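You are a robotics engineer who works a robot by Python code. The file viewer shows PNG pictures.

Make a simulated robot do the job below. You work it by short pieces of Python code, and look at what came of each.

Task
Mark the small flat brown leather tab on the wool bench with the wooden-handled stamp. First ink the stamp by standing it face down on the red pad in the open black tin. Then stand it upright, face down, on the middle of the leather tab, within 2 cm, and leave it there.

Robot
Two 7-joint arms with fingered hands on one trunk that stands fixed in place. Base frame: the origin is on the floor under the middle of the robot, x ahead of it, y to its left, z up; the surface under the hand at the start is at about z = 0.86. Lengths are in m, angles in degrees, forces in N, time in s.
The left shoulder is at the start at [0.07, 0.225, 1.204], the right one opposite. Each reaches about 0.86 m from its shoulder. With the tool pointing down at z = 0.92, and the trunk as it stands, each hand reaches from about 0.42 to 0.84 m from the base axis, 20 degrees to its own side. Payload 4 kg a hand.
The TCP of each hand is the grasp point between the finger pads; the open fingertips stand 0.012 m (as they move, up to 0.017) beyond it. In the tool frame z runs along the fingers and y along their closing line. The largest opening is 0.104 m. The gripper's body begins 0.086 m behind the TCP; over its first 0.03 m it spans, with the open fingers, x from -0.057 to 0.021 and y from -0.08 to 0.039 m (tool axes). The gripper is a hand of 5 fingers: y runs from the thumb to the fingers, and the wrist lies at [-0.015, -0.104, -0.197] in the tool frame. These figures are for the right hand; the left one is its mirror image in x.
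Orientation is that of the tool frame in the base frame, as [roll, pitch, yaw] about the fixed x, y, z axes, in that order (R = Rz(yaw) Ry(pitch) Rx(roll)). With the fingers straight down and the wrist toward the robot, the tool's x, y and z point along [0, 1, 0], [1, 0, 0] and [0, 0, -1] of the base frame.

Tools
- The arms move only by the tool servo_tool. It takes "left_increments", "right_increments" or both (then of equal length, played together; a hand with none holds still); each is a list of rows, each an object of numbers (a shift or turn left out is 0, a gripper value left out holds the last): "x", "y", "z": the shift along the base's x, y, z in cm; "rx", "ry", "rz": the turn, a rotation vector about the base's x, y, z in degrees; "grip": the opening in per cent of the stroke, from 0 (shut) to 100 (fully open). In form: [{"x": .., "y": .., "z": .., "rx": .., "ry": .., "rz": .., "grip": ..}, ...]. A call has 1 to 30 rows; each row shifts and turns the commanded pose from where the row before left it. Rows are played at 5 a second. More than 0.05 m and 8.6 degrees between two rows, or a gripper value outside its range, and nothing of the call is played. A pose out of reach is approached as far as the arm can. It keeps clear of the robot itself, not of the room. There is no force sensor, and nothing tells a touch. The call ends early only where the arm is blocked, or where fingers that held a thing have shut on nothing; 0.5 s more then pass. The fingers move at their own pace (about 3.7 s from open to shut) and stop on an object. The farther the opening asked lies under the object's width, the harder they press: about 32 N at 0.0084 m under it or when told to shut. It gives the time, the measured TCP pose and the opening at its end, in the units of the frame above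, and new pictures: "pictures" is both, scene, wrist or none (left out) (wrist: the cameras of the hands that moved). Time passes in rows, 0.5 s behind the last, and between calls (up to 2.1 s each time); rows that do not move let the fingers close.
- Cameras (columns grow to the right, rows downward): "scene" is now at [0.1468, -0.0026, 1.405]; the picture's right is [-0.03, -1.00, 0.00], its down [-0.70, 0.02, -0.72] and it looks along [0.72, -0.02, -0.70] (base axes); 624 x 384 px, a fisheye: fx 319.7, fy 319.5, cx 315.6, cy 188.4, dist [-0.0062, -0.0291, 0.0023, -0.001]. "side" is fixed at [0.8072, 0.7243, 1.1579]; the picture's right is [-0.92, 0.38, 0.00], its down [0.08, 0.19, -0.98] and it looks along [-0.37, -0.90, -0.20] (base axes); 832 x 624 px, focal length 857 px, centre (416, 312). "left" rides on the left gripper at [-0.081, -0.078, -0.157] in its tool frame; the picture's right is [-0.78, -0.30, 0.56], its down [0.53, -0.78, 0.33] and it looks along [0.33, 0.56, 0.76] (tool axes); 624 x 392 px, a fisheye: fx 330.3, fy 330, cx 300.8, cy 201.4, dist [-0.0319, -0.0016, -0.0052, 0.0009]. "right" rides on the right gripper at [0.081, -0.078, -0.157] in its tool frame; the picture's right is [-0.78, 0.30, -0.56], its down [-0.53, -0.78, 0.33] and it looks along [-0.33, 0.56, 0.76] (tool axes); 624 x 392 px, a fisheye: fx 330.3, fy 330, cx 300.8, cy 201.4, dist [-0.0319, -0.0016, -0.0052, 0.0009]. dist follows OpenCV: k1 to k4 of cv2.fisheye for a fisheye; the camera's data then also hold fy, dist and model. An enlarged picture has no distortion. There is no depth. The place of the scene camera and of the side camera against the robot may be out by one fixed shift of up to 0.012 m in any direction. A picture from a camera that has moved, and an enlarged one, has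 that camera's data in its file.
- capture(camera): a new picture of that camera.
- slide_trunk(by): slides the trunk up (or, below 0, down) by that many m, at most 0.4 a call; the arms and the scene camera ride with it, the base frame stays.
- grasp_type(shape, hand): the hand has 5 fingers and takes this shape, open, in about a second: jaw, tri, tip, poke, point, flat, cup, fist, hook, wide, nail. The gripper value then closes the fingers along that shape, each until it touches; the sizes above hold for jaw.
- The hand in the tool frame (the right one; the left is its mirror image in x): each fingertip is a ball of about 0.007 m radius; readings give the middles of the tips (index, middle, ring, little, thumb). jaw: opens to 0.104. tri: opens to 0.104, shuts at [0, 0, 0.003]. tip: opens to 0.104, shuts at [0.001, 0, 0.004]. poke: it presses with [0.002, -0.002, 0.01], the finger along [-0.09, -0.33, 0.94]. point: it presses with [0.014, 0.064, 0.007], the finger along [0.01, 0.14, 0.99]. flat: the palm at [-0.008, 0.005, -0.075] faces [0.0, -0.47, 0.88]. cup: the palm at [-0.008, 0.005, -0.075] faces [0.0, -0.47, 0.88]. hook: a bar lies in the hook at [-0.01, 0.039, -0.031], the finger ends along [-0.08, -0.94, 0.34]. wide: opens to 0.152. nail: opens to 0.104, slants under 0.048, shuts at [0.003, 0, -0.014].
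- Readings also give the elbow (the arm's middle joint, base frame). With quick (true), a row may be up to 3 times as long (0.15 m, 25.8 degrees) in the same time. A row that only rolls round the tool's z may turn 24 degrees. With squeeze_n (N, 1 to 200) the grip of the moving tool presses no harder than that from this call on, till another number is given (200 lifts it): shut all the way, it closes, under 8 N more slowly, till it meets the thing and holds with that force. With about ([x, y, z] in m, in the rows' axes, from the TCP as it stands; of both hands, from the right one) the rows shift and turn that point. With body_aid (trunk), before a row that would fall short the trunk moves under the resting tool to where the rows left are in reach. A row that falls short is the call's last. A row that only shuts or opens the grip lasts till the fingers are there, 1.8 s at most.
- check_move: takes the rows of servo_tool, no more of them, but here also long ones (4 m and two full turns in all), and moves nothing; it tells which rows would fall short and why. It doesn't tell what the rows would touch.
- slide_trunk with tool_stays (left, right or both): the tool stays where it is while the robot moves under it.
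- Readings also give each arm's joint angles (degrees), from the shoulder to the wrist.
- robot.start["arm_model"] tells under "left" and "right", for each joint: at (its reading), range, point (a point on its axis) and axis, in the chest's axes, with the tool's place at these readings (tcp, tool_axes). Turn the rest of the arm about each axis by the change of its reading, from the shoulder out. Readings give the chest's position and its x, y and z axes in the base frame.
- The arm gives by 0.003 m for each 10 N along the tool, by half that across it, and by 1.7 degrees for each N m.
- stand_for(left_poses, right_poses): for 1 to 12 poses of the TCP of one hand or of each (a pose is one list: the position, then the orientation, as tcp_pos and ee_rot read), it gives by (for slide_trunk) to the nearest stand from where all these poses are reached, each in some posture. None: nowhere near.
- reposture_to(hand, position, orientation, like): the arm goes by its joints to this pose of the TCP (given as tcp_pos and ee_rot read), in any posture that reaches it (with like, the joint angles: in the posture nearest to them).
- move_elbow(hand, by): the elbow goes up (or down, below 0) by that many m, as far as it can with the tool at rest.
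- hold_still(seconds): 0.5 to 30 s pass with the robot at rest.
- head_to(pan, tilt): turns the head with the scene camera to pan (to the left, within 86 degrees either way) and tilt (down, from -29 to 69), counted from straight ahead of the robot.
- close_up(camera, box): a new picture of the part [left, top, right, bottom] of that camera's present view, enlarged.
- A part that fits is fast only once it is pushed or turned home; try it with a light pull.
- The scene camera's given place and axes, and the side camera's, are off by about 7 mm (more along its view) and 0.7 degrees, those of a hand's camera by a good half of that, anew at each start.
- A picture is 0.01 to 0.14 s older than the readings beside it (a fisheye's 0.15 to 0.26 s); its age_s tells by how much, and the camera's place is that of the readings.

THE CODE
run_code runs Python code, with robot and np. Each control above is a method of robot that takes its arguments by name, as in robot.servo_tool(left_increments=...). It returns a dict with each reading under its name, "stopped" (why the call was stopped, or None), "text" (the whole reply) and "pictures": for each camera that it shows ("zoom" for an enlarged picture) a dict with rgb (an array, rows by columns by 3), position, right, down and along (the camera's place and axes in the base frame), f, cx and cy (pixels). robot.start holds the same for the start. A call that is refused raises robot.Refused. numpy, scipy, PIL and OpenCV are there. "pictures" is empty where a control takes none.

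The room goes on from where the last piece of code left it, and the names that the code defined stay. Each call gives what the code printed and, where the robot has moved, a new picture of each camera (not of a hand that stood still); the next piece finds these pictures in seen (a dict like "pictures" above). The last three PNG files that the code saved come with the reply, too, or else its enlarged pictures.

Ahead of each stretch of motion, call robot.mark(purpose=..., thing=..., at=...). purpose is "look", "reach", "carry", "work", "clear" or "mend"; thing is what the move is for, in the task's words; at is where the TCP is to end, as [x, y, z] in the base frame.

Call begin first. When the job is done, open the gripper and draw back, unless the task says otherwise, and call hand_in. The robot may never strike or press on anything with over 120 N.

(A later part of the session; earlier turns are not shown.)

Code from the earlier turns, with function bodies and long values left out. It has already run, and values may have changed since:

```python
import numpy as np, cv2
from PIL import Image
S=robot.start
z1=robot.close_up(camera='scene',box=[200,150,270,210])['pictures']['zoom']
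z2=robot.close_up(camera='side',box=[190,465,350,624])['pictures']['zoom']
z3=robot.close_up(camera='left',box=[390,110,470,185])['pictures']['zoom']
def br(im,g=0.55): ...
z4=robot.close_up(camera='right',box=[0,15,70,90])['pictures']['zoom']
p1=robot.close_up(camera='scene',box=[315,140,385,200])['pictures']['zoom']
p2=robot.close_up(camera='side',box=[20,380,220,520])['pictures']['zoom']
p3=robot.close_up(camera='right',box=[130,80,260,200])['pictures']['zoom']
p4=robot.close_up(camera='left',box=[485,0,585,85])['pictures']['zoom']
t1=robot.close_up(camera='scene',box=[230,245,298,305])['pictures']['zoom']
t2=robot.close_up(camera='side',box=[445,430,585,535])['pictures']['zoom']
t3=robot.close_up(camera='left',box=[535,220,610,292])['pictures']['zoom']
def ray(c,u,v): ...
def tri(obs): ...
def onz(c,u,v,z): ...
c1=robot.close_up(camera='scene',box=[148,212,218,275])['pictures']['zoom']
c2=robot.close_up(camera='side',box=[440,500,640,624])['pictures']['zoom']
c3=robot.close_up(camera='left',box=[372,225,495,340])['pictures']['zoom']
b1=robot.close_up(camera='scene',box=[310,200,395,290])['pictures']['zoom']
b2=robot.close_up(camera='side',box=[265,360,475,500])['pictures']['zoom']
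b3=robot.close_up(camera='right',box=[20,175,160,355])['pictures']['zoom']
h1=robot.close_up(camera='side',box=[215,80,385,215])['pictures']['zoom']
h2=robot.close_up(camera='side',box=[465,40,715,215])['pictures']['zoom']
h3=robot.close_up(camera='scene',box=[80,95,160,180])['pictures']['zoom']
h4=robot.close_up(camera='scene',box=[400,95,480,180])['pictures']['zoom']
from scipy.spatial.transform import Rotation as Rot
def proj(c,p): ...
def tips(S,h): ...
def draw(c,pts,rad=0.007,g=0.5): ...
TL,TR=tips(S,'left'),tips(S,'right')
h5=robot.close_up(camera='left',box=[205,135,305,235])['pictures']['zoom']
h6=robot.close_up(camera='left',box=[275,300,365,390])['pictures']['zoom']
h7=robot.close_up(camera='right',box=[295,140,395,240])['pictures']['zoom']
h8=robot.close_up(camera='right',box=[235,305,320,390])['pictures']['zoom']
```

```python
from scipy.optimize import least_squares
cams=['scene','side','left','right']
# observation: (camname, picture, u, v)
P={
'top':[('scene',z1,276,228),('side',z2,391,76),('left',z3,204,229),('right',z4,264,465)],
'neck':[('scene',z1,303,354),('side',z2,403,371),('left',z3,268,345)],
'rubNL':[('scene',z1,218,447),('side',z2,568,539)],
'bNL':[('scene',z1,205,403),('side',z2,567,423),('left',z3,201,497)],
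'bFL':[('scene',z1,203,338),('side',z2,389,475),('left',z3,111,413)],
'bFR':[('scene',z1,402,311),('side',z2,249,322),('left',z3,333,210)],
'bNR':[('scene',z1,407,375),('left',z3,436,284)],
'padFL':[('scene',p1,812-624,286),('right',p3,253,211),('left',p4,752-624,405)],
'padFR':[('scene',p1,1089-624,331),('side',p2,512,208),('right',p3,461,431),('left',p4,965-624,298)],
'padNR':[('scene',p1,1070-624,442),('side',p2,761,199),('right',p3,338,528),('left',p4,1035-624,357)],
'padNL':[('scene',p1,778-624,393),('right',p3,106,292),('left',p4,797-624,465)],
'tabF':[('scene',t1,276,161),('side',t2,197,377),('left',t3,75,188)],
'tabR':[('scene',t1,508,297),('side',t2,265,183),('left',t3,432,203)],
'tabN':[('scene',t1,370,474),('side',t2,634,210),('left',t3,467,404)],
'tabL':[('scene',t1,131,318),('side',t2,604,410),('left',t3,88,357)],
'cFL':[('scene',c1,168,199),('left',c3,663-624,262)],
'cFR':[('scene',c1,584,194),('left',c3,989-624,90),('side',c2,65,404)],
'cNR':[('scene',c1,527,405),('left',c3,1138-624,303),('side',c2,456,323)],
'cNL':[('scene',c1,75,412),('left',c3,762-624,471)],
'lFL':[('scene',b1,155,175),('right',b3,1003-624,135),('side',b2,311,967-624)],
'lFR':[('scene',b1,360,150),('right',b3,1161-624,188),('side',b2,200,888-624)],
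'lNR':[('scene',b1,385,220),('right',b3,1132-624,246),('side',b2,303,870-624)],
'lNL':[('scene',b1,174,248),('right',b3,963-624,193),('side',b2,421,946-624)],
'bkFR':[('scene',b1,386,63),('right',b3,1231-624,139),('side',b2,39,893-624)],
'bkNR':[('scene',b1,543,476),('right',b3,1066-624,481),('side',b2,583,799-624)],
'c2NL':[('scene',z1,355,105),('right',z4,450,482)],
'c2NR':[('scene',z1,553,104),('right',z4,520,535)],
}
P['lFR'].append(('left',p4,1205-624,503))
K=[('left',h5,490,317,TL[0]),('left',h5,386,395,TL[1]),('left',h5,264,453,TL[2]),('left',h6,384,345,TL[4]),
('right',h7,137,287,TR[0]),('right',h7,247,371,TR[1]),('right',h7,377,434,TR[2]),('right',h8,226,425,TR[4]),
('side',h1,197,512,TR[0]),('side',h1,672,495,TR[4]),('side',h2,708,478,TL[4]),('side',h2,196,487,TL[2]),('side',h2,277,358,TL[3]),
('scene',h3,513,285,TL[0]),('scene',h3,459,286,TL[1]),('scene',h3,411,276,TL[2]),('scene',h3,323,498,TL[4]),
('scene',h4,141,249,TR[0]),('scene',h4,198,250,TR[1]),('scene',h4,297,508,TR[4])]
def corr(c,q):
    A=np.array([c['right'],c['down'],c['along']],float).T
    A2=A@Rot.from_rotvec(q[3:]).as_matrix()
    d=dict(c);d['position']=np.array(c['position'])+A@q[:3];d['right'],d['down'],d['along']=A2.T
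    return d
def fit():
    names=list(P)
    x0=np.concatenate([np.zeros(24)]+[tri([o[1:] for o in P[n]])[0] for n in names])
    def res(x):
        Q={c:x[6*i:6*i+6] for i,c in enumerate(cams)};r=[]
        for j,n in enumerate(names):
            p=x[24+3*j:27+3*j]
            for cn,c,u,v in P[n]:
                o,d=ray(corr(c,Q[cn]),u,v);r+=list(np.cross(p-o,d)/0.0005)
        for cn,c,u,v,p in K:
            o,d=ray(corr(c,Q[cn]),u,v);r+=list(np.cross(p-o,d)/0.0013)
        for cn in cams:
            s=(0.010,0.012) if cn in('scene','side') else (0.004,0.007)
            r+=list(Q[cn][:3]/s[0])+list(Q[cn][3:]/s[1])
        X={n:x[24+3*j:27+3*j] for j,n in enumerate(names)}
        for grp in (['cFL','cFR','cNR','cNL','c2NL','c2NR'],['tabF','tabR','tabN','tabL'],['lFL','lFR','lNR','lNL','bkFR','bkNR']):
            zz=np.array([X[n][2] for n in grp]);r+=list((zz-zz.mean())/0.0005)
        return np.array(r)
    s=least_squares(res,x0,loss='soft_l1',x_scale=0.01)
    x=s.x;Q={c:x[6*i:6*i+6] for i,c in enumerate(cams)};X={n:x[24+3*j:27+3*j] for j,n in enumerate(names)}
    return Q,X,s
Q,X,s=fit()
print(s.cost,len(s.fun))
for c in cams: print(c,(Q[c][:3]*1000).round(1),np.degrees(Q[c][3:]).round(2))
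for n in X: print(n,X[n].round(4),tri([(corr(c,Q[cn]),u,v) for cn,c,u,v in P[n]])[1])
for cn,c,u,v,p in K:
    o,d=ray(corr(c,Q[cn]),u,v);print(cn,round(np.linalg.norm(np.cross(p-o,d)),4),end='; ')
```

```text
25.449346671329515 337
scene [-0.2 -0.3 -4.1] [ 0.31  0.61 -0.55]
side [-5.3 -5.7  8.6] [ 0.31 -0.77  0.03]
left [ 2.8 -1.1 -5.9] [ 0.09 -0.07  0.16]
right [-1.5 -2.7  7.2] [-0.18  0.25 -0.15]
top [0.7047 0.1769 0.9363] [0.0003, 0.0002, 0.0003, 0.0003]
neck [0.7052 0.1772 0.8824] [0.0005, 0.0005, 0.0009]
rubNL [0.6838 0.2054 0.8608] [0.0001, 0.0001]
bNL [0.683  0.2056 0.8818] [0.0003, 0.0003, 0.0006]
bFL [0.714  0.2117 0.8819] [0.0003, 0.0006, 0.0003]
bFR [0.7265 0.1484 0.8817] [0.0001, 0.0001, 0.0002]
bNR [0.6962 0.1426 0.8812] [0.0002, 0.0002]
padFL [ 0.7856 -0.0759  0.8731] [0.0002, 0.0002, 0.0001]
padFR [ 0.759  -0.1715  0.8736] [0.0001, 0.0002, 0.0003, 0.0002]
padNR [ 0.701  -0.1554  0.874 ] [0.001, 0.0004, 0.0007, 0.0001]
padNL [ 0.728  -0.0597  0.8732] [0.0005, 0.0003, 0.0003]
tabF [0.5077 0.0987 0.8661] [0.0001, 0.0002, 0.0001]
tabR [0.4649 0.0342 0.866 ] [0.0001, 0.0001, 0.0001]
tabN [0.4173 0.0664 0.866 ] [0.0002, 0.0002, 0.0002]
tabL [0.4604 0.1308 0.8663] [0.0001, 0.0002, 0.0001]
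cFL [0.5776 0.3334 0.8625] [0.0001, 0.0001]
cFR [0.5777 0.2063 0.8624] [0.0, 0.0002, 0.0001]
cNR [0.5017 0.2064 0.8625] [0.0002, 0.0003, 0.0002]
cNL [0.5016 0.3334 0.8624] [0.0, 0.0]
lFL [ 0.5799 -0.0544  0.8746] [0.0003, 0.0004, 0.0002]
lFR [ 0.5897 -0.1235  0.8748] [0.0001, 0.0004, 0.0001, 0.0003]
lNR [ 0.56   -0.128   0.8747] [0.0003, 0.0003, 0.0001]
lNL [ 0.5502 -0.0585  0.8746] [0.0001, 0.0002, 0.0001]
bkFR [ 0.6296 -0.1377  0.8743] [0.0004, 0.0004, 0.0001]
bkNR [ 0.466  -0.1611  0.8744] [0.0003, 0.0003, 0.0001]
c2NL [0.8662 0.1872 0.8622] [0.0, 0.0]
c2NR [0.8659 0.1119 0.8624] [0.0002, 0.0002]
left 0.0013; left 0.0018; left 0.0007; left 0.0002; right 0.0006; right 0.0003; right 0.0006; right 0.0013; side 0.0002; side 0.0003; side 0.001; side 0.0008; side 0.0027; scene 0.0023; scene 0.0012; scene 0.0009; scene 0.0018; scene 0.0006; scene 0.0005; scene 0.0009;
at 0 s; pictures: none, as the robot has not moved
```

```python
ST=np.array([0.7048,0.1771]);PAD=np.mean([X[n] for n in('padFL','padFR','padNR','padNL')],0);TAB=np.mean([X[n] for n in('tabF','tabR','tabN','tabL')],0)
def yaw(v): return np.degrees(np.arctan2(v[1],v[0]))
print(PAD,TAB,'yaws',yaw(X['bFL']-X['bFR']+X['bNL']-X['bNR'])-90,yaw(X['padFL']-X['padFR']+X['padNL']-X['padNR'])-90,yaw(X['tabF']-X['tabR']+X['tabL']-X['tabN'])-90)
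cs=corr(z2,Q['side'])
def prof(c,u,v,ax=ST):
    o,d=ray(c,u,v);t=((ax-o[:2])@d[:2])/(d[:2]@d[:2]);p=o+t*d
    return round(float(np.linalg.norm(p[:2]-ax)),4),round(float(p[2]),4)
for uv in [(326,83),(456,70),(305,163),(482,150),(357,252),(440,243),(357,375),(449,367)]: print(uv,prof(cs,*uv))
# tin rim
cp=corr(p2,Q['side'])
print('rim',tri([(corr(p1,Q['scene']),762-624,392),(cp,724,339),(corr(p3,Q['right']),84,286)]),tri([(corr(p1,Q['scene']),1082-624,453),(cp,783,184),(corr(p3,Q['right']),340,544)]))
print('tin bottom',tri([(corr(p1,Q['scene']),762-624,428),(cp,727,402)]))
# counter
print('plate corner',tri([(corr(z1,Q['scene']),209,262),(corr(z4,Q['right']),325,478)]))
print('body corner',tri([(corr(z1,Q['scene']),100,168),(corr(z4,Q['right']),262,398)]))
print('red button',tri([(corr(z1,Q['scene']),20,68),(corr(z4,Q['right']),247,334)]))
def Rtool(yw,tilt): return Rot.from_euler('z',yw,degrees=True)*Rot.from_euler('y',-tilt,degrees=True)*Rot.from_euler('xyz',[180,0,90],degrees=True)
def pose(r,h='left'): return np.array(r[h+'_tcp_pos']),Rot.from_euler('xyz',r[h+'_ee_rot'],degrees=True)
def row(p0,R0,p1,R1,**k):
    d=(np.array(p1)-p0)*100;w=(R1*R0.inv()).as_rotvec(degrees=True)
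    return dict(x=float(d[0]),y=float(d[1]),z=float(d[2]),rx=float(w[0]),ry=float(w[1]),rz=float(w[2]),**k)
for tl in (0,8,12,16):
  for y0 in (5,):
    W=[pose(S),([*ST,0.98],Rtool(y0,tl)),([*ST,0.92],Rtool(y0,tl)),([*ST,0.97],Rtool(y0,tl)),([*PAD[:2],0.97],Rtool(y0-27,tl)),([*PAD[:2],0.931],Rtool(y0-27,tl)),([*PAD[:2],0.98],Rtool(y0-27,tl)),([*TAB[:2],0.97],Rtool(y0-45,tl)),([*TAB[:2],0.924],Rtool(y0-45,tl))]
    rows=[row(np.array(a[0]),a[1],b[0],b[1]) for a,b in zip(W,W[1:])]
    print(tl,y0,robot.check_move(left_increments=rows)['text'])
```

```text
[ 0.74342768 -0.11560885  0.87346906] [0.46258383 0.08254932 0.86609368] yaws 11.430137639081295 -15.638372601840828 -33.696300644449416
(326, 83) (0.0109, 0.9359)
(456, 70) (0.0108, 0.9365)
(305, 163) (0.015, 0.9219)
(482, 150) (0.0147, 0.9217)
(357, 252) (0.007, 0.9048)
(440, 243) (0.007, 0.9051)
(357, 375) (0.0079, 0.882)
(449, 367) (0.0078, 0.882)
rim (array([ 0.7236, -0.0544,  0.8767]), [0.0012, 0.0008, 0.0006]) (array([ 0.695 , -0.1584,  0.8759]), [0.0003, 0.0001, 0.0003])
tin bottom (array([ 0.7234, -0.0547,  0.8614]), [0.0003, 0.0003])
plate corner (array([0.7772, 0.2265, 0.8608]), [0.0007, 0.0007])
body corner (array([0.7775, 0.2551, 0.9033]), [0.0004, 0.0004])
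red button (array([0.809 , 0.285 , 0.9207]), [0.0012, 0.0012])
0 5 left hand would fall short: row 4, 5, 6 (row 4: the arm is stretched; short by 0.021 m and 2.0 degrees; another posture of the arm reaches the last pose; with body_aid the robot looks for a place from which the rows are in reach)
left fingertips at the last pose, as now bent (base frame): [[0.504, 0.041, 0.921], [0.515, 0.054, 0.92], [0.527, 0.066, 0.924], [0.534, 0.08, 0.943], [0.418, 0.121, 0.922]]
8 5 every row is in reach
left fingertips at the last pose, as now bent (base frame): [[0.504, 0.041, 0.929], [0.515, 0.054, 0.928], [0.527, 0.067, 0.932], [0.532, 0.082, 0.95], [0.418, 0.12, 0.913]]
12 5 every row is in reach
left fingertips at the last pose, as now bent (base frame): [[0.503, 0.042, 0.933], [0.515, 0.054, 0.932], [0.526, 0.067, 0.936], [0.53, 0.083, 0.954], [0.419, 0.12, 0.909]]
16 5 every row is in reach
left fingertips at the last pose, as now bent (base frame): [[0.503, 0.042, 0.937], [0.514, 0.055, 0.936], [0.525, 0.068, 0.94], [0.529, 0.084, 0.958], [0.42, 0.119, 0.905]]
at 0 s; pictures: scene, side
```

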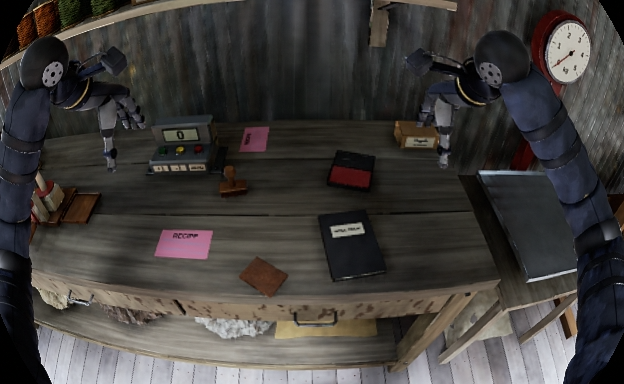

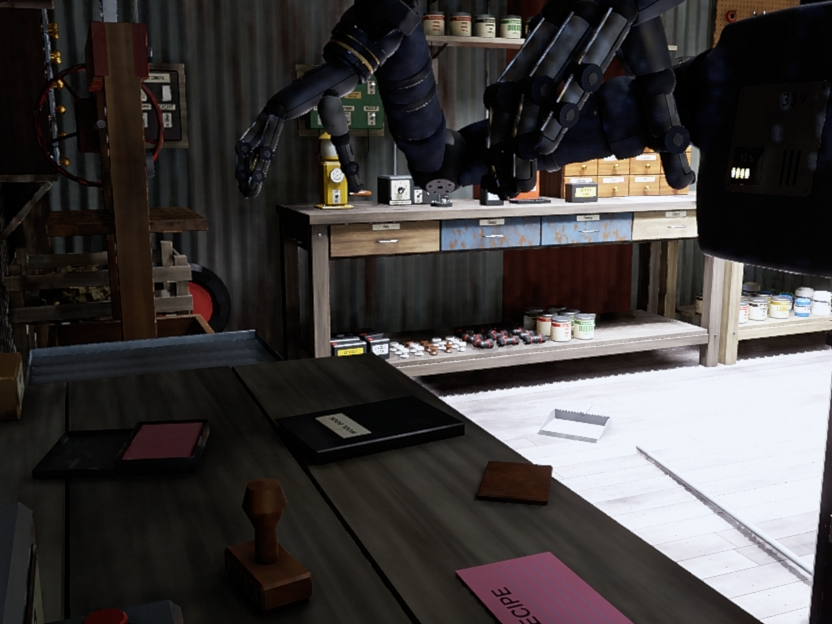

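```python
from scipy.spatial.transform import Slerp
from math import comb
def path(p0,R0,ctrl,R1,n,g0=None,g1=None,rot=(0,1),gr=(0,1)):
    C=np.array([p0]+list(ctrl),float);m=len(C)-1
    t=np.linspace(0,1,400);B=sum(comb(m,i)*((1-t)**(m-i)*t**i)[:,None]*C[i] for i in range(m+1))
    L=np.r_[0,np.cumsum(np.linalg.norm(np.diff(B,axis=0),axis=1))];L/=L[-1]
    sm=lambda u:(lambda v:v*v*(3-2*v))(np.clip(u,0,1))
    sl=Slerp([0,1],Rot.concatenate([R0,R1]));rows=[];pp,Rp=np.array(p0,float),R0;pts=[]
    for k in range(1,n+1):
        u=k/n;s=sm(u);p=np.array([np.interp(s,L,B[:,i]) for i in range(3)])
        R=sl(float(sm((u-rot[0])/(rot[1]-rot[0]))))
        kw={} if g1 is None else dict(grip=float(g0+(g1-g0)*np.clip((u-gr[0])/(gr[1]-gr[0]),0,1)))
        rows.append(row(pp,Rp,p,R,**kw));pp,Rp=p,R;pts.append(p)
    return rows,np.array(pts)
TILT=10
W=[pose(S),([*ST,0.98],Rtool(0,TILT)),([*ST,0.915],Rtool(0,TILT)),([*ST,0.97],Rtool(0,TILT)),([*PAD[:2],0.97],Rtool(-27,TILT)),([PAD[0]+.004,PAD[1]-.004,0.923],Rtool(-27,TILT)),([*PAD[:2],0.98],Rtool(-27,TILT)),([*TAB[:2],0.97],Rtool(-45,TILT)),([*TAB[:2],0.918],Rtool(-45,TILT)),([*TAB[:2],1.03],Rtool(-45,TILT))]
ck=robot.check_move(left_increments=[row(np.array(a[0]),a[1],b[0],b[1]) for a,b in zip(W,W[1:])])['text'];print(ck)
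if 'every row is in reach' in ck:
    G=np.array([0.7048,0.1751,0.917]);RG=Rtool(0,TILT)
    p0,R0=pose(S);pre=G+[0,0,0.04]
    rows,pts=path(p0,R0,[[0.64,0.21,1.10],pre+[0,0,0.08],pre],RG,14,100,52,rot=(0,.85),gr=(0,.9))
    robot.mark(purpose='reach',thing='wooden-handled stamp',at=G.tolist())
    r=robot.servo_tool(left_increments=rows);print(r['text'])
    a=robot.close_up(camera='side',box=[130,370,400,624])['pictures']['zoom']
    b=robot.close_up(camera='scene',box=[185,125,270,210])['pictures']['zoom']
    T=tips(r,'left');print(T.round(4))
    Image.fromarray(draw(corr(a,Q['side']),T)).save('a0.png');Image.fromarray(draw(corr(b,Q['scene']),T)).save('a1.png')
```

```text
every row is in reach
left fingertips at the last pose, as now bent (base frame): [[0.5, 0.038, 1.037], [0.512, 0.049, 1.036], [0.525, 0.061, 1.04], [0.531, 0.076, 1.058], [0.422, 0.124, 1.017]]
t: 3.2
left_tcp_pos: [0.7051, 0.1768, 0.9562]
left_ee_rot: [170.0, 0.1, 90.4]
left_width: 0.0526
left_shape: jaw
left_fingertips: [[-0.0061, 0.0339, 0.0041], [0.0106, 0.0339, 0.0037], [0.0268, 0.0344, 0.0001], [0.0424, 0.0371, -0.0116], [-0.0005, -0.0341, 0.0029]]
left_joint angles: [56.4, 28.1, -48.5, 83.5, 27.0, -70.6, 40.1]
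left_elbow: [0.3254, 0.3675, 1.0518]
right_tcp_pos: [0.5706, -0.2191, 1.1097]
right_ee_rot: [-180.0, -0.1, 90.1]
right_width: 0.1039
right_shape: jaw
right_fingertips: [[0.0065, 0.058, 0.003], [-0.0107, 0.0588, 0.0039], [-0.0278, 0.0589, -0.0002], [-0.0427, 0.057, -0.0193], [-0.0005, -0.0594, 0.0023]]
right_joint angles: [69.4, 42.3, -42.7, 108.1, 52.9, -101.6, 44.4]
right_elbow: [0.3106, -0.4378, 1.128]
left joints allow a turn about the tool's z of: [100.0, -100.0]
trunk travel left (down, up): [-0.699, 0.241]
chest position: [0.0006, -0.0, 1.2033]
chest axes: [[1.0, 0.0, -0.0003], [0.0, 1.0, 0.0], [0.0003, 0.0, 1.0]]
head pan, tilt: [-1.5, 44.1]
[[0.7392 0.1709 0.9581]
 [0.7391 0.1876 0.9584]
 [0.7388 0.2038 0.962 ]
 [0.7393 0.2195 0.974 ]
 [0.672  0.1761 0.9474]]
at 3 s; pictures: scene, left, side, a0.png, a1.png
```

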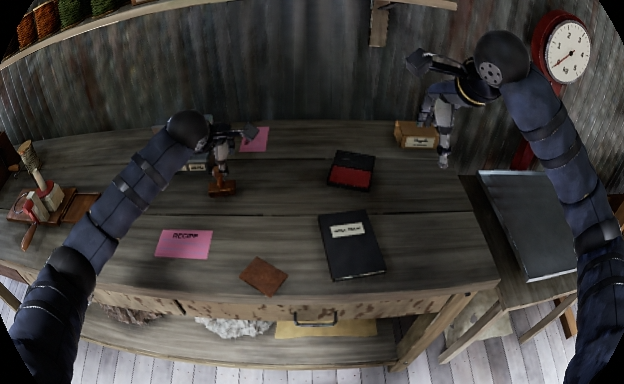

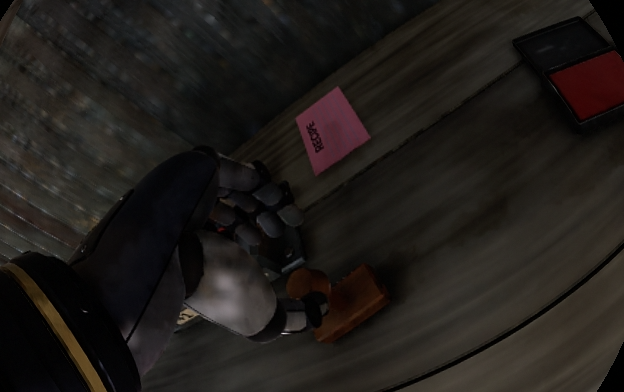

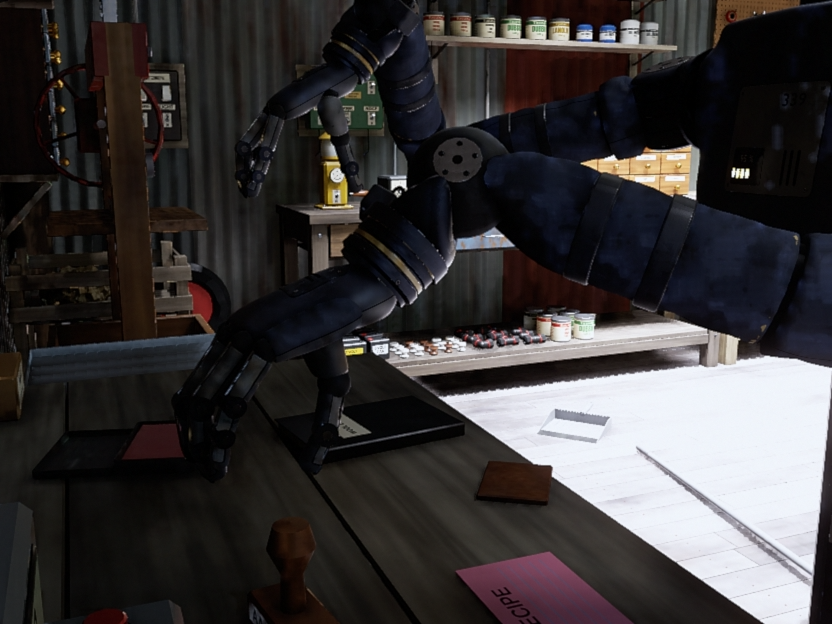

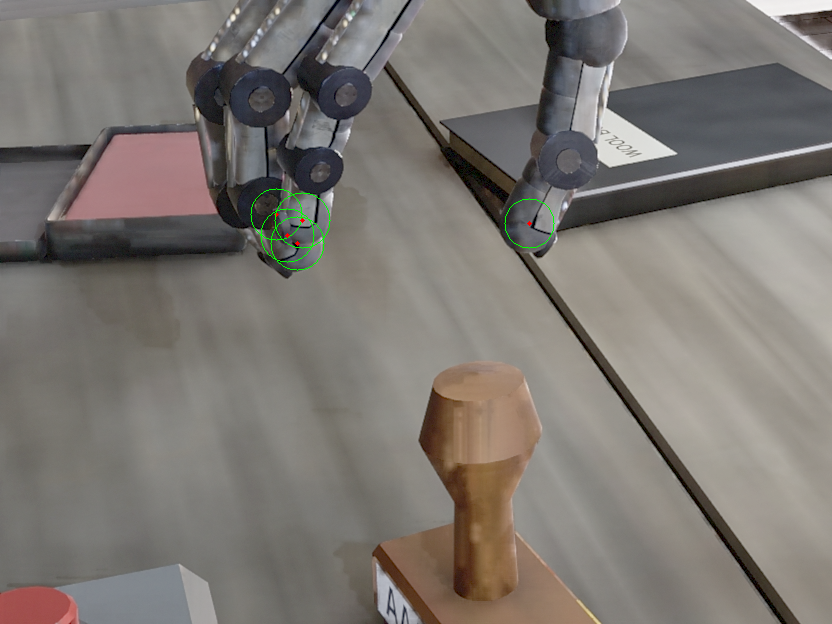

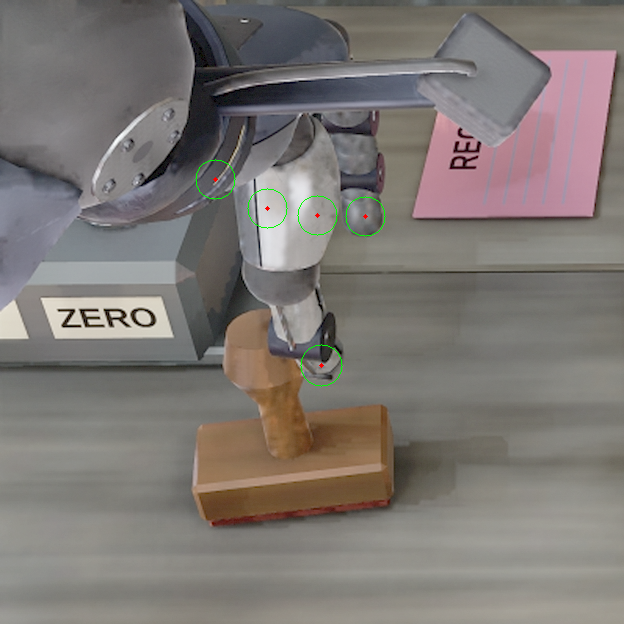

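```python
c=robot.close_up(camera='left',box=[270,235,400,355])['pictures']['zoom']
d=robot.close_up(camera='right',box=[0,25,55,90])['pictures']['zoom']
e=robot.close_up(camera='side',box=[215,500,375,624])['pictures']['zoom']
f=robot.close_up(camera='scene',box=[195,155,250,205])['pictures']['zoom']
Image.fromarray(np.hstack([draw(corr(c,Q['left']),T),br(d['rgb'])])).save('a0.png')
Image.fromarray(br(e['rgb'])).save('a1.png');Image.fromarray(br(f['rgb'])).save('a2.png')
print(tri([(corr(a,Q['side']),479,382),(corr(b,Q['scene']),260,332)]))
```

```text
(array([0.7018, 0.2102, 0.9267]), [0.0087, 0.0087])
at 3 s; pictures: a0.png, a1.png, a2.png
```

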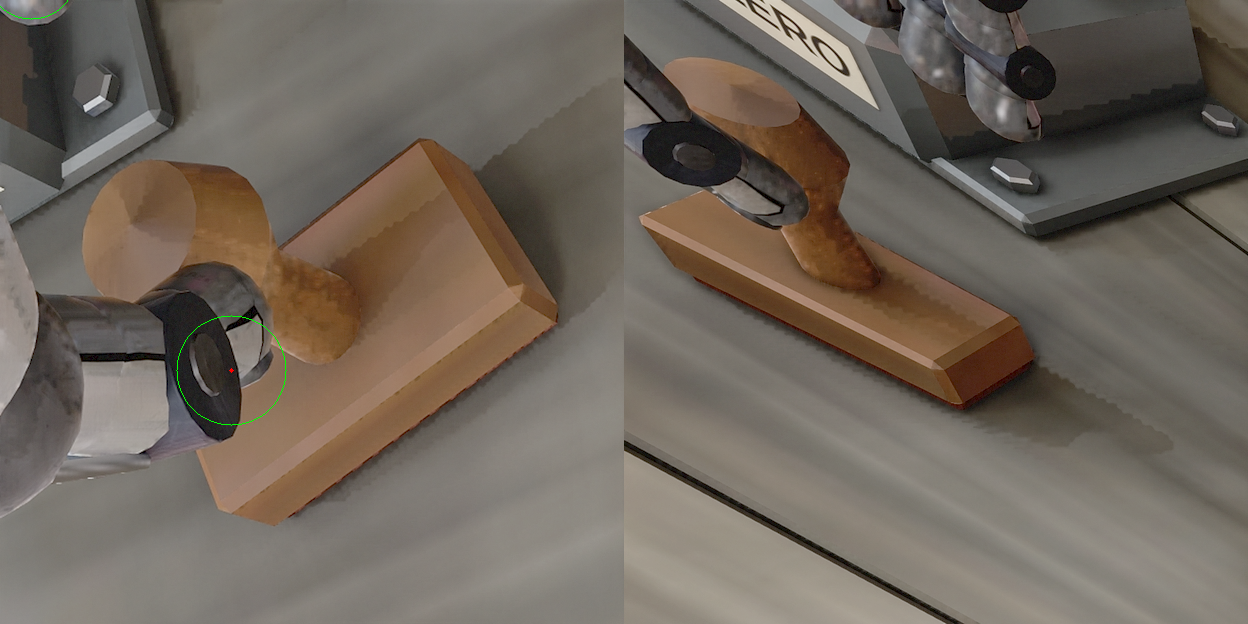

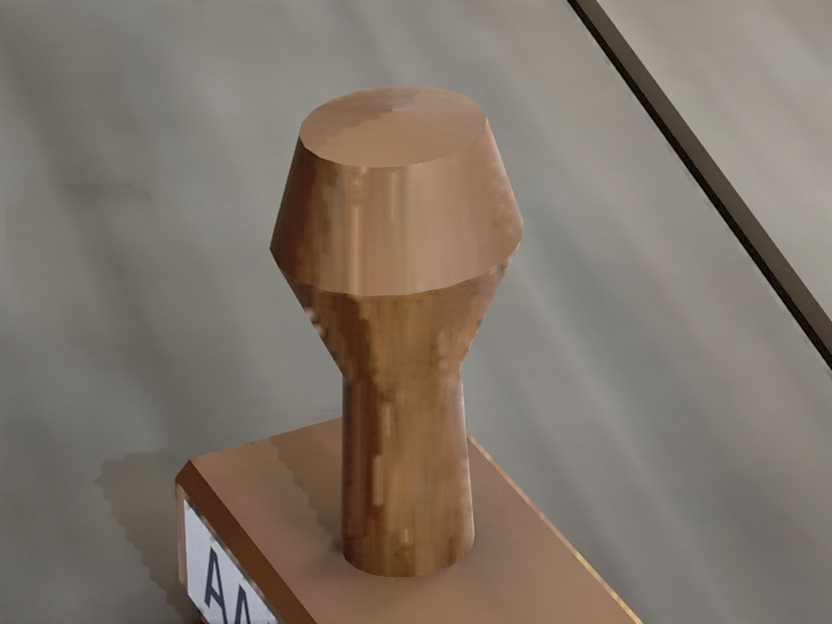

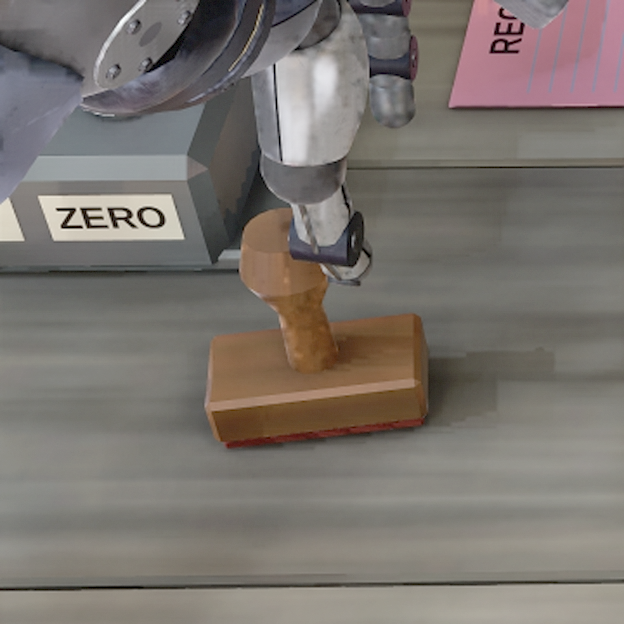

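```python
for nm,pic,uv in (('left',c,(138,229)),('right',d,(733-624,93)),('side',e,(393,126)),('scene',f,(277,231))):
    print(nm,pic['age_s'],onz(corr(pic,Q[nm]),*uv,0.9363))
for nm,pic,uvs in (('left',c,[(420,141),(508,287),(222,509)]),('right',d,[(1008-624,319),(934-624,363),(646-624,213)]),('side',e,[(191,460)]),('scene',f,[(414,315),(414,378),(212,403),(214,338)])):
    print(nm,[onz(corr(pic,Q[nm]),*uv,0.8818).tolist() for uv in uvs])
n1=robot.capture(camera='side');n2=robot.capture(camera='scene');print(n1['text'][:200])
Image.fromarray(draw(corr(n1['pictures']['side'],Q['side']),list(X.values()),0.001)).save('a0.png')
Image.fromarray(draw(corr(n2['pictures']['scene'],Q['scene']),list(X.values()),0.001)).resize((1248,768)).save('a1.png')
```

```text
left 0.246 [0.7039 0.1921 0.9363]
right 0.181 [0.7035 0.2128 0.9363]
side 0.023 [0.7029 0.2442 0.9363]
scene 0.207 [0.7038 0.2058 0.9363]
left [[0.7258, 0.1642, 0.8818], [0.6947, 0.1591, 0.8818], [0.6823, 0.2213, 0.8818]]
right [[0.7229, 0.1834, 0.8818], [0.6926, 0.1787, 0.8818], [0.6843, 0.243, 0.8818]]
side [[0.7233, 0.2144, 0.8818]]
scene [[0.7245, 0.1757, 0.8818], [0.6941, 0.1709, 0.8818], [0.6833, 0.2334, 0.8818], [0.714, 0.2395, 0.8818]]
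taken
at 3 s; pictures: a0.png, a1.png
```

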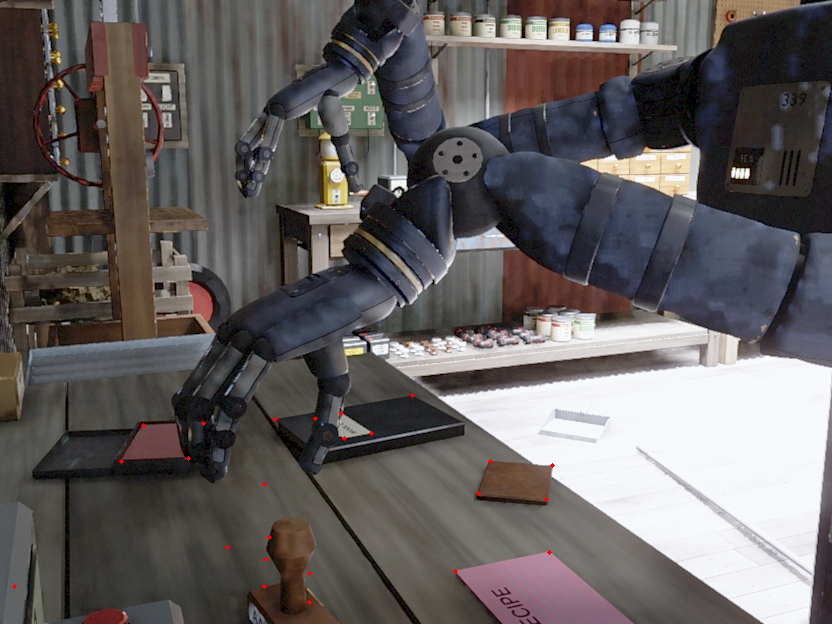

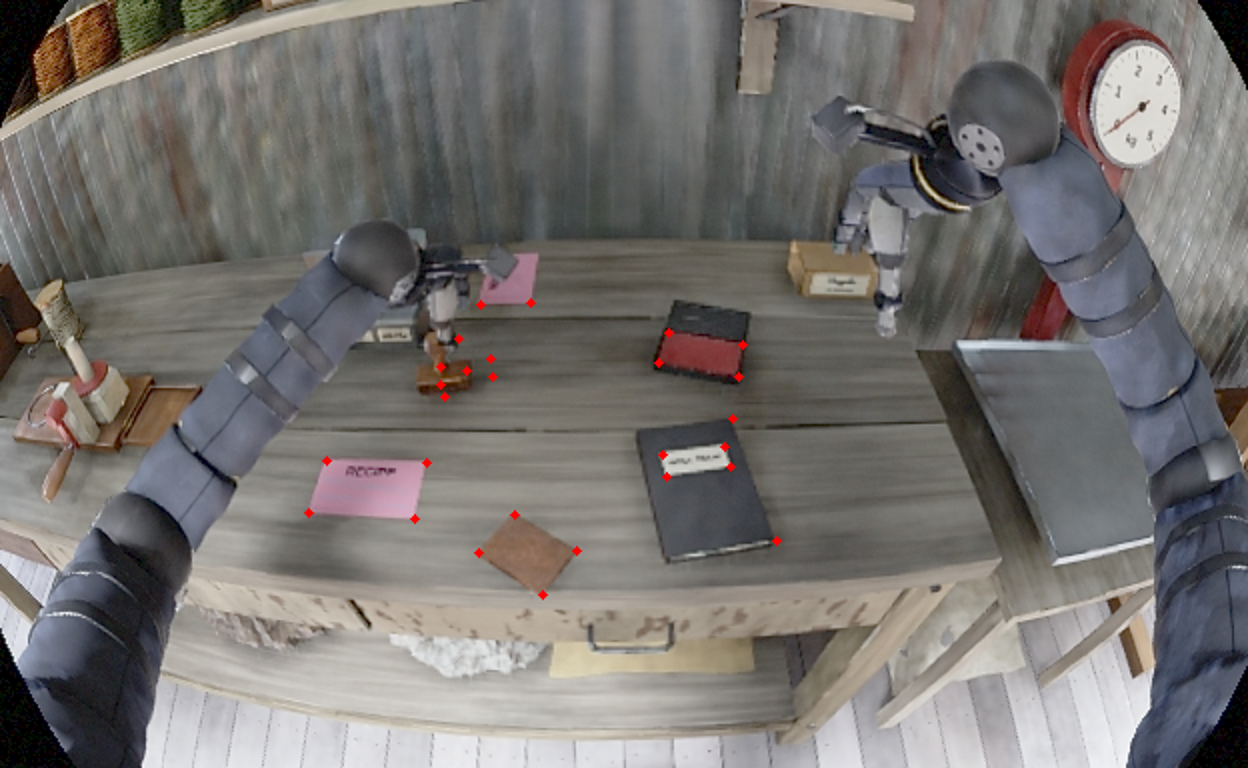

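```python
r=robot.hold_still(seconds=0.6);print(r['text'])
T=tips(r,'left')
c=robot.close_up(camera='left',box=[205,245,345,385])['pictures']['zoom']
d=robot.close_up(camera='right',box=[0,15,55,80])['pictures']['zoom']
e=robot.close_up(camera='side',box=[215,500,375,624])['pictures']['zoom']
f=robot.close_up(camera='scene',box=[178,155,233,205])['pictures']['zoom']
Image.fromarray(np.hstack([draw(corr(c,Q['left']),T),br(d['rgb'])])).save('a0.png')
Image.fromarray(br(e['rgb'])).save('a1.png');Image.fromarray(br(f['rgb'])).save('a2.png')
```

```text
t: 3.9
left_tcp_pos: [0.7049, 0.1766, 0.9564]
left_ee_rot: [170.0, 0.0, 90.2]
left_width: 0.0525
left_shape: jaw
left_fingertips: [[-0.0061, 0.0339, 0.0041], [0.0106, 0.0339, 0.0037], [0.0268, 0.0344, 0.0001], [0.0429, 0.0363, -0.0119], [-0.0005, -0.0341, 0.0029]]
left_joint angles: [56.4, 28.1, -48.5, 83.6, 27.0, -70.6, 40.1]
left_elbow: [0.3254, 0.3675, 1.0518]
right_tcp_pos: [0.5706, -0.2192, 1.1097]
right_ee_rot: [-180.0, -0.1, 90.1]
right_width: 0.1039
right_shape: jaw
right_fingertips: [[0.0065, 0.058, 0.003], [-0.0107, 0.0588, 0.0039], [-0.0278, 0.0589, -0.0002], [-0.0427, 0.057, -0.0193], [-0.0005, -0.0594, 0.0023]]
right_joint angles: [69.4, 42.3, -42.7, 108.1, 52.9, -101.6, 44.4]
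right_elbow: [0.3106, -0.4378, 1.128]
trunk travel left (down, up): [-0.699, 0.241]
chest position: [0.0005, -0.0, 1.2033]
chest axes: [[1.0, 0.0, -0.0002], [0.0, 1.0, 0.0], [0.0002, 0.0, 1.0]]
head pan, tilt: [-1.5, 44.1]
at 4 s; pictures: scene, side, a0.png, a1.png, a2.png
```

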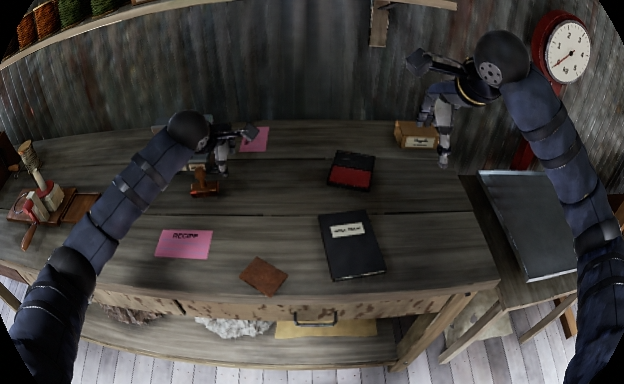

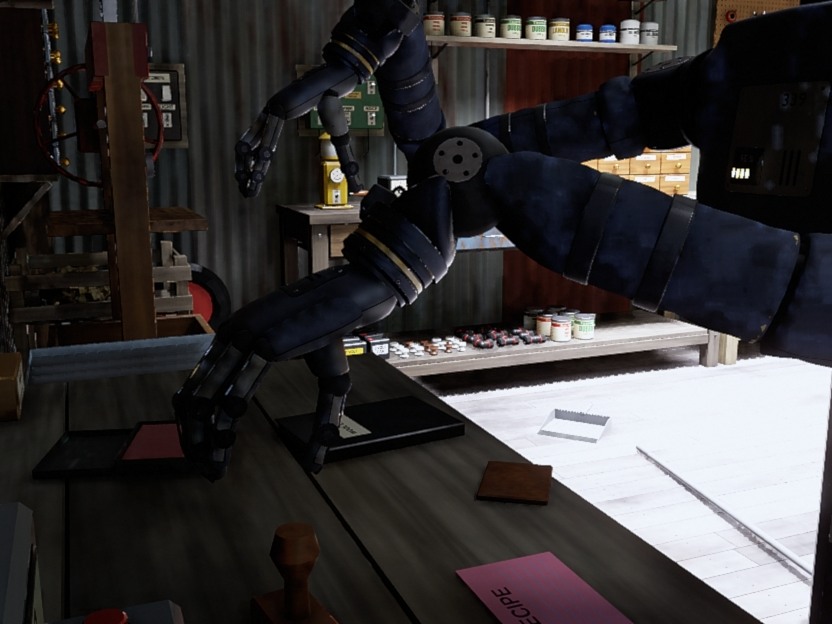

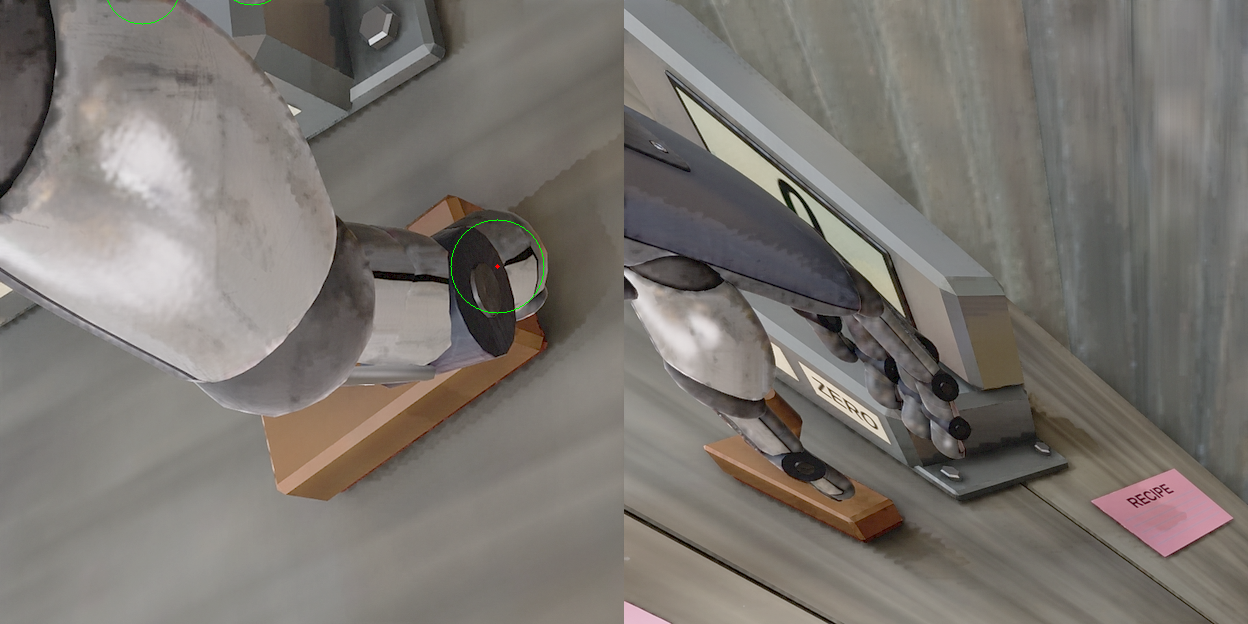

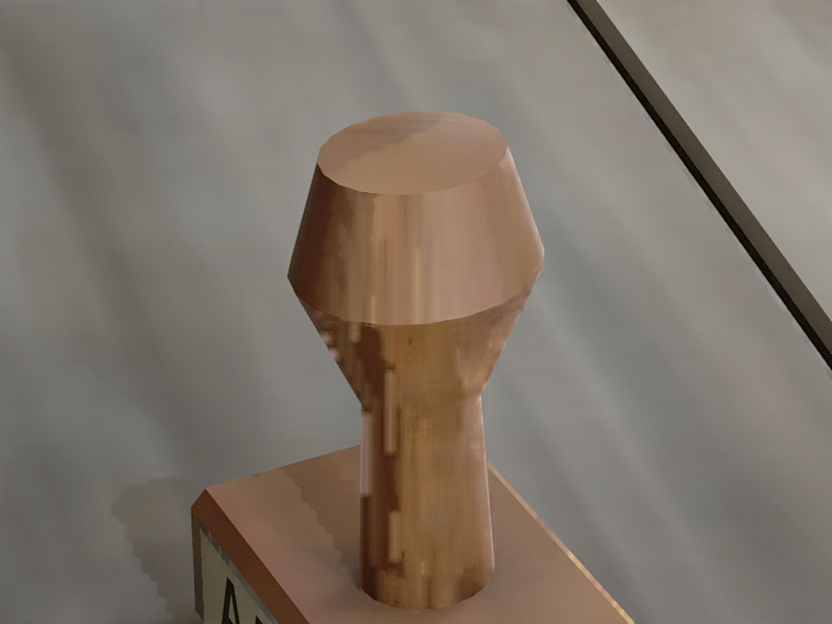

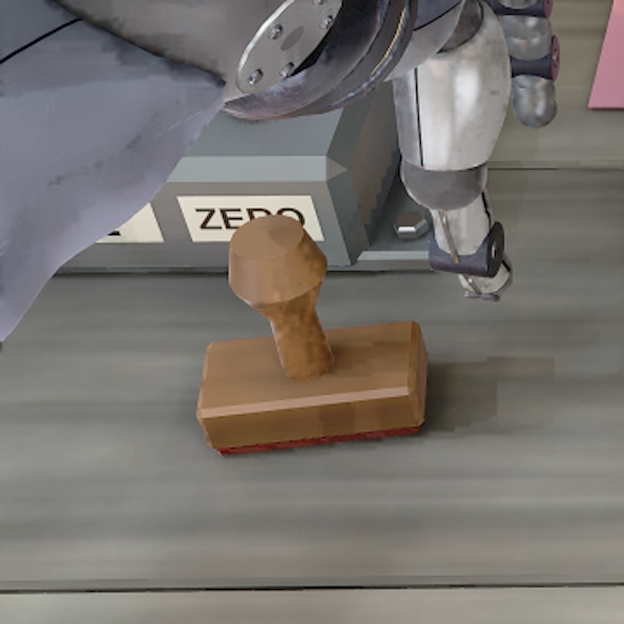

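```python
for nm,pic,uv in (('side',e,(413,152)),('scene',f,(268,237))):
    print(nm,pic['age_s'],onz(corr(pic,Q[nm]),*uv,0.9363))
print(tri([(corr(e,Q['side']),413,152),(corr(f,Q['scene']),268,237)]))
for nm,pic,uvs in (('left',c,[(448,196),(279,489)]),('right',d,[(887-624,498),(853-624,521),(707-624,444)]),('side',e,[(207,489)]),('scene',f,[(411,321),(408,386),(202,409),(211,343)])):
    print(nm,pic['age_s'],[onz(corr(pic,Q[nm]),*uv,0.8818).tolist() for uv in uvs])
B=np.array([onz(corr(f,Q['scene']),*uv,0.8818) for uv in [(411,321),(408,386),(202,409),(211,343)]])
print(B.mean(0),yaw(B[2]+B[3]-B[0]-B[1])-90)
B0=np.array([onz(corr(z1,Q['scene']),*uv,0.8818) for uv in [(402,311),(407,375),(205,403),(203,338)]]);print(B0.mean(0),yaw(B0[2]+B0[3]-B0[0]-B0[1])-90)
sc=corr(S['pictures']['scene'],Q['scene']);lf=corr(S['pictures']['left'],Q['left'])
print('display top right',tri([(sc,208,123),(lf,319,88),(corr(z4,Q['right']),318,280)]))
```

```text
side 0.024 [0.7023 0.2519 0.9363]
scene 0.208 [0.702  0.2509 0.9363]
(array([0.7022, 0.2511, 0.936 ]), [0.0001, 0.0001])
left 0.248 [[0.7241, 0.2213, 0.8818], [0.6814, 0.2798, 0.8818]]
right 0.182 [[0.7228, 0.2221, 0.8818], [0.691, 0.2139, 0.8818], [0.6828, 0.2803, 0.8818]]
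side 0.024 [[0.7228, 0.2221, 0.8818]]
scene 0.208 [[0.7227, 0.2224, 0.8818], [0.6915, 0.2171, 0.8818], [0.6818, 0.2803, 0.8818], [0.7128, 0.2856, 0.8818]]
[0.7022  0.25135 0.8818 ] 8.814274188997302
[0.7046   0.176975 0.8818  ] 11.004753152953498
display top right (array([0.852 , 0.2571, 0.9722]), [0.0012, 0.0007, 0.0016])
at 4 s; pictures: none, as the robot has not moved
```

```python
ST=np.array([0.7023,0.2513]);SY=9.2
G=np.array([0.7016,0.2493,0.9243]);RG=Rtool(-2,TILT)
p0,R0=pose(r)
rows,pts=path(p0,R0,[[G[0],G[1]-0.005,p0[2]],G],RG,8)
robot.mark(purpose='reach',thing='wooden-handled stamp',at=G.tolist())
r=robot.servo_tool(left_increments=rows);print(r['text'])
T=tips(r,'left');print(T.round(4))
e=robot.close_up(camera='side',box=[190,465,400,624])['pictures']['zoom']
f=robot.close_up(camera='scene',box=[178,150,233,205])['pictures']['zoom']
c=robot.close_up(camera='left',box=[245,185,395,340])['pictures']['zoom']
top=[[*ST,0.9363]]
Image.fromarray(draw(corr(e,Q['side']),list(T)+top)).save('a0.png')
Image.fromarray(np.hstack([draw(corr(f,Q['scene']),list(T)+top),draw(corr(c,Q['left']),list(T)+top)])).save('a1.png')
```

```text
t: 5.7
left_tcp_pos: [0.7032, 0.2494, 0.9253]
left_ee_rot: [170.1, -0.2, 88.1]
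left_width: 0.0525
left_shape: jaw
left_fingertips: [[-0.0061, 0.0339, 0.0041], [0.0106, 0.0339, 0.0037], [0.0268, 0.0344, 0.0001], [0.0429, 0.0363, -0.0119], [-0.0005, -0.0341, 0.0029]]
left_joint angles: [51.7, 36.0, -45.4, 82.2, 33.3, -61.6, 31.7]
left_elbow: [0.2959, 0.4048, 1.0447]
right_tcp_pos: [0.5706, -0.2191, 1.1098]
right_ee_rot: [-180.0, -0.1, 90.1]
right_width: 0.1039
right_shape: jaw
right_fingertips: [[0.0065, 0.058, 0.003], [-0.0107, 0.0588, 0.0039], [-0.0278, 0.0589, -0.0002], [-0.0427, 0.057, -0.0193], [-0.0005, -0.0594, 0.0023]]
right_joint angles: [69.4, 42.3, -42.7, 108.1, 52.9, -101.6, 44.4]
right_elbow: [0.3106, -0.4378, 1.128]
left joints allow a turn about the tool's z of: [90.0, -110.0]
trunk travel left (down, up): [-0.699, 0.241]
chest position: [0.0005, -0.0, 1.2033]
chest axes: [[1.0, 0.0, -0.0002], [0.0, 1.0, 0.0], [0.0002, 0.0, 1.0]]
head pan, tilt: [-1.5, 44.1]
[[0.7371 0.2422 0.9271]
 [0.7376 0.2589 0.9275]
 [0.738  0.275  0.9312]
 [0.7383 0.2911 0.9434]
 [0.6701 0.25   0.9166]]
at 6 s; pictures: scene, left, side, a0.png, a1.png
```

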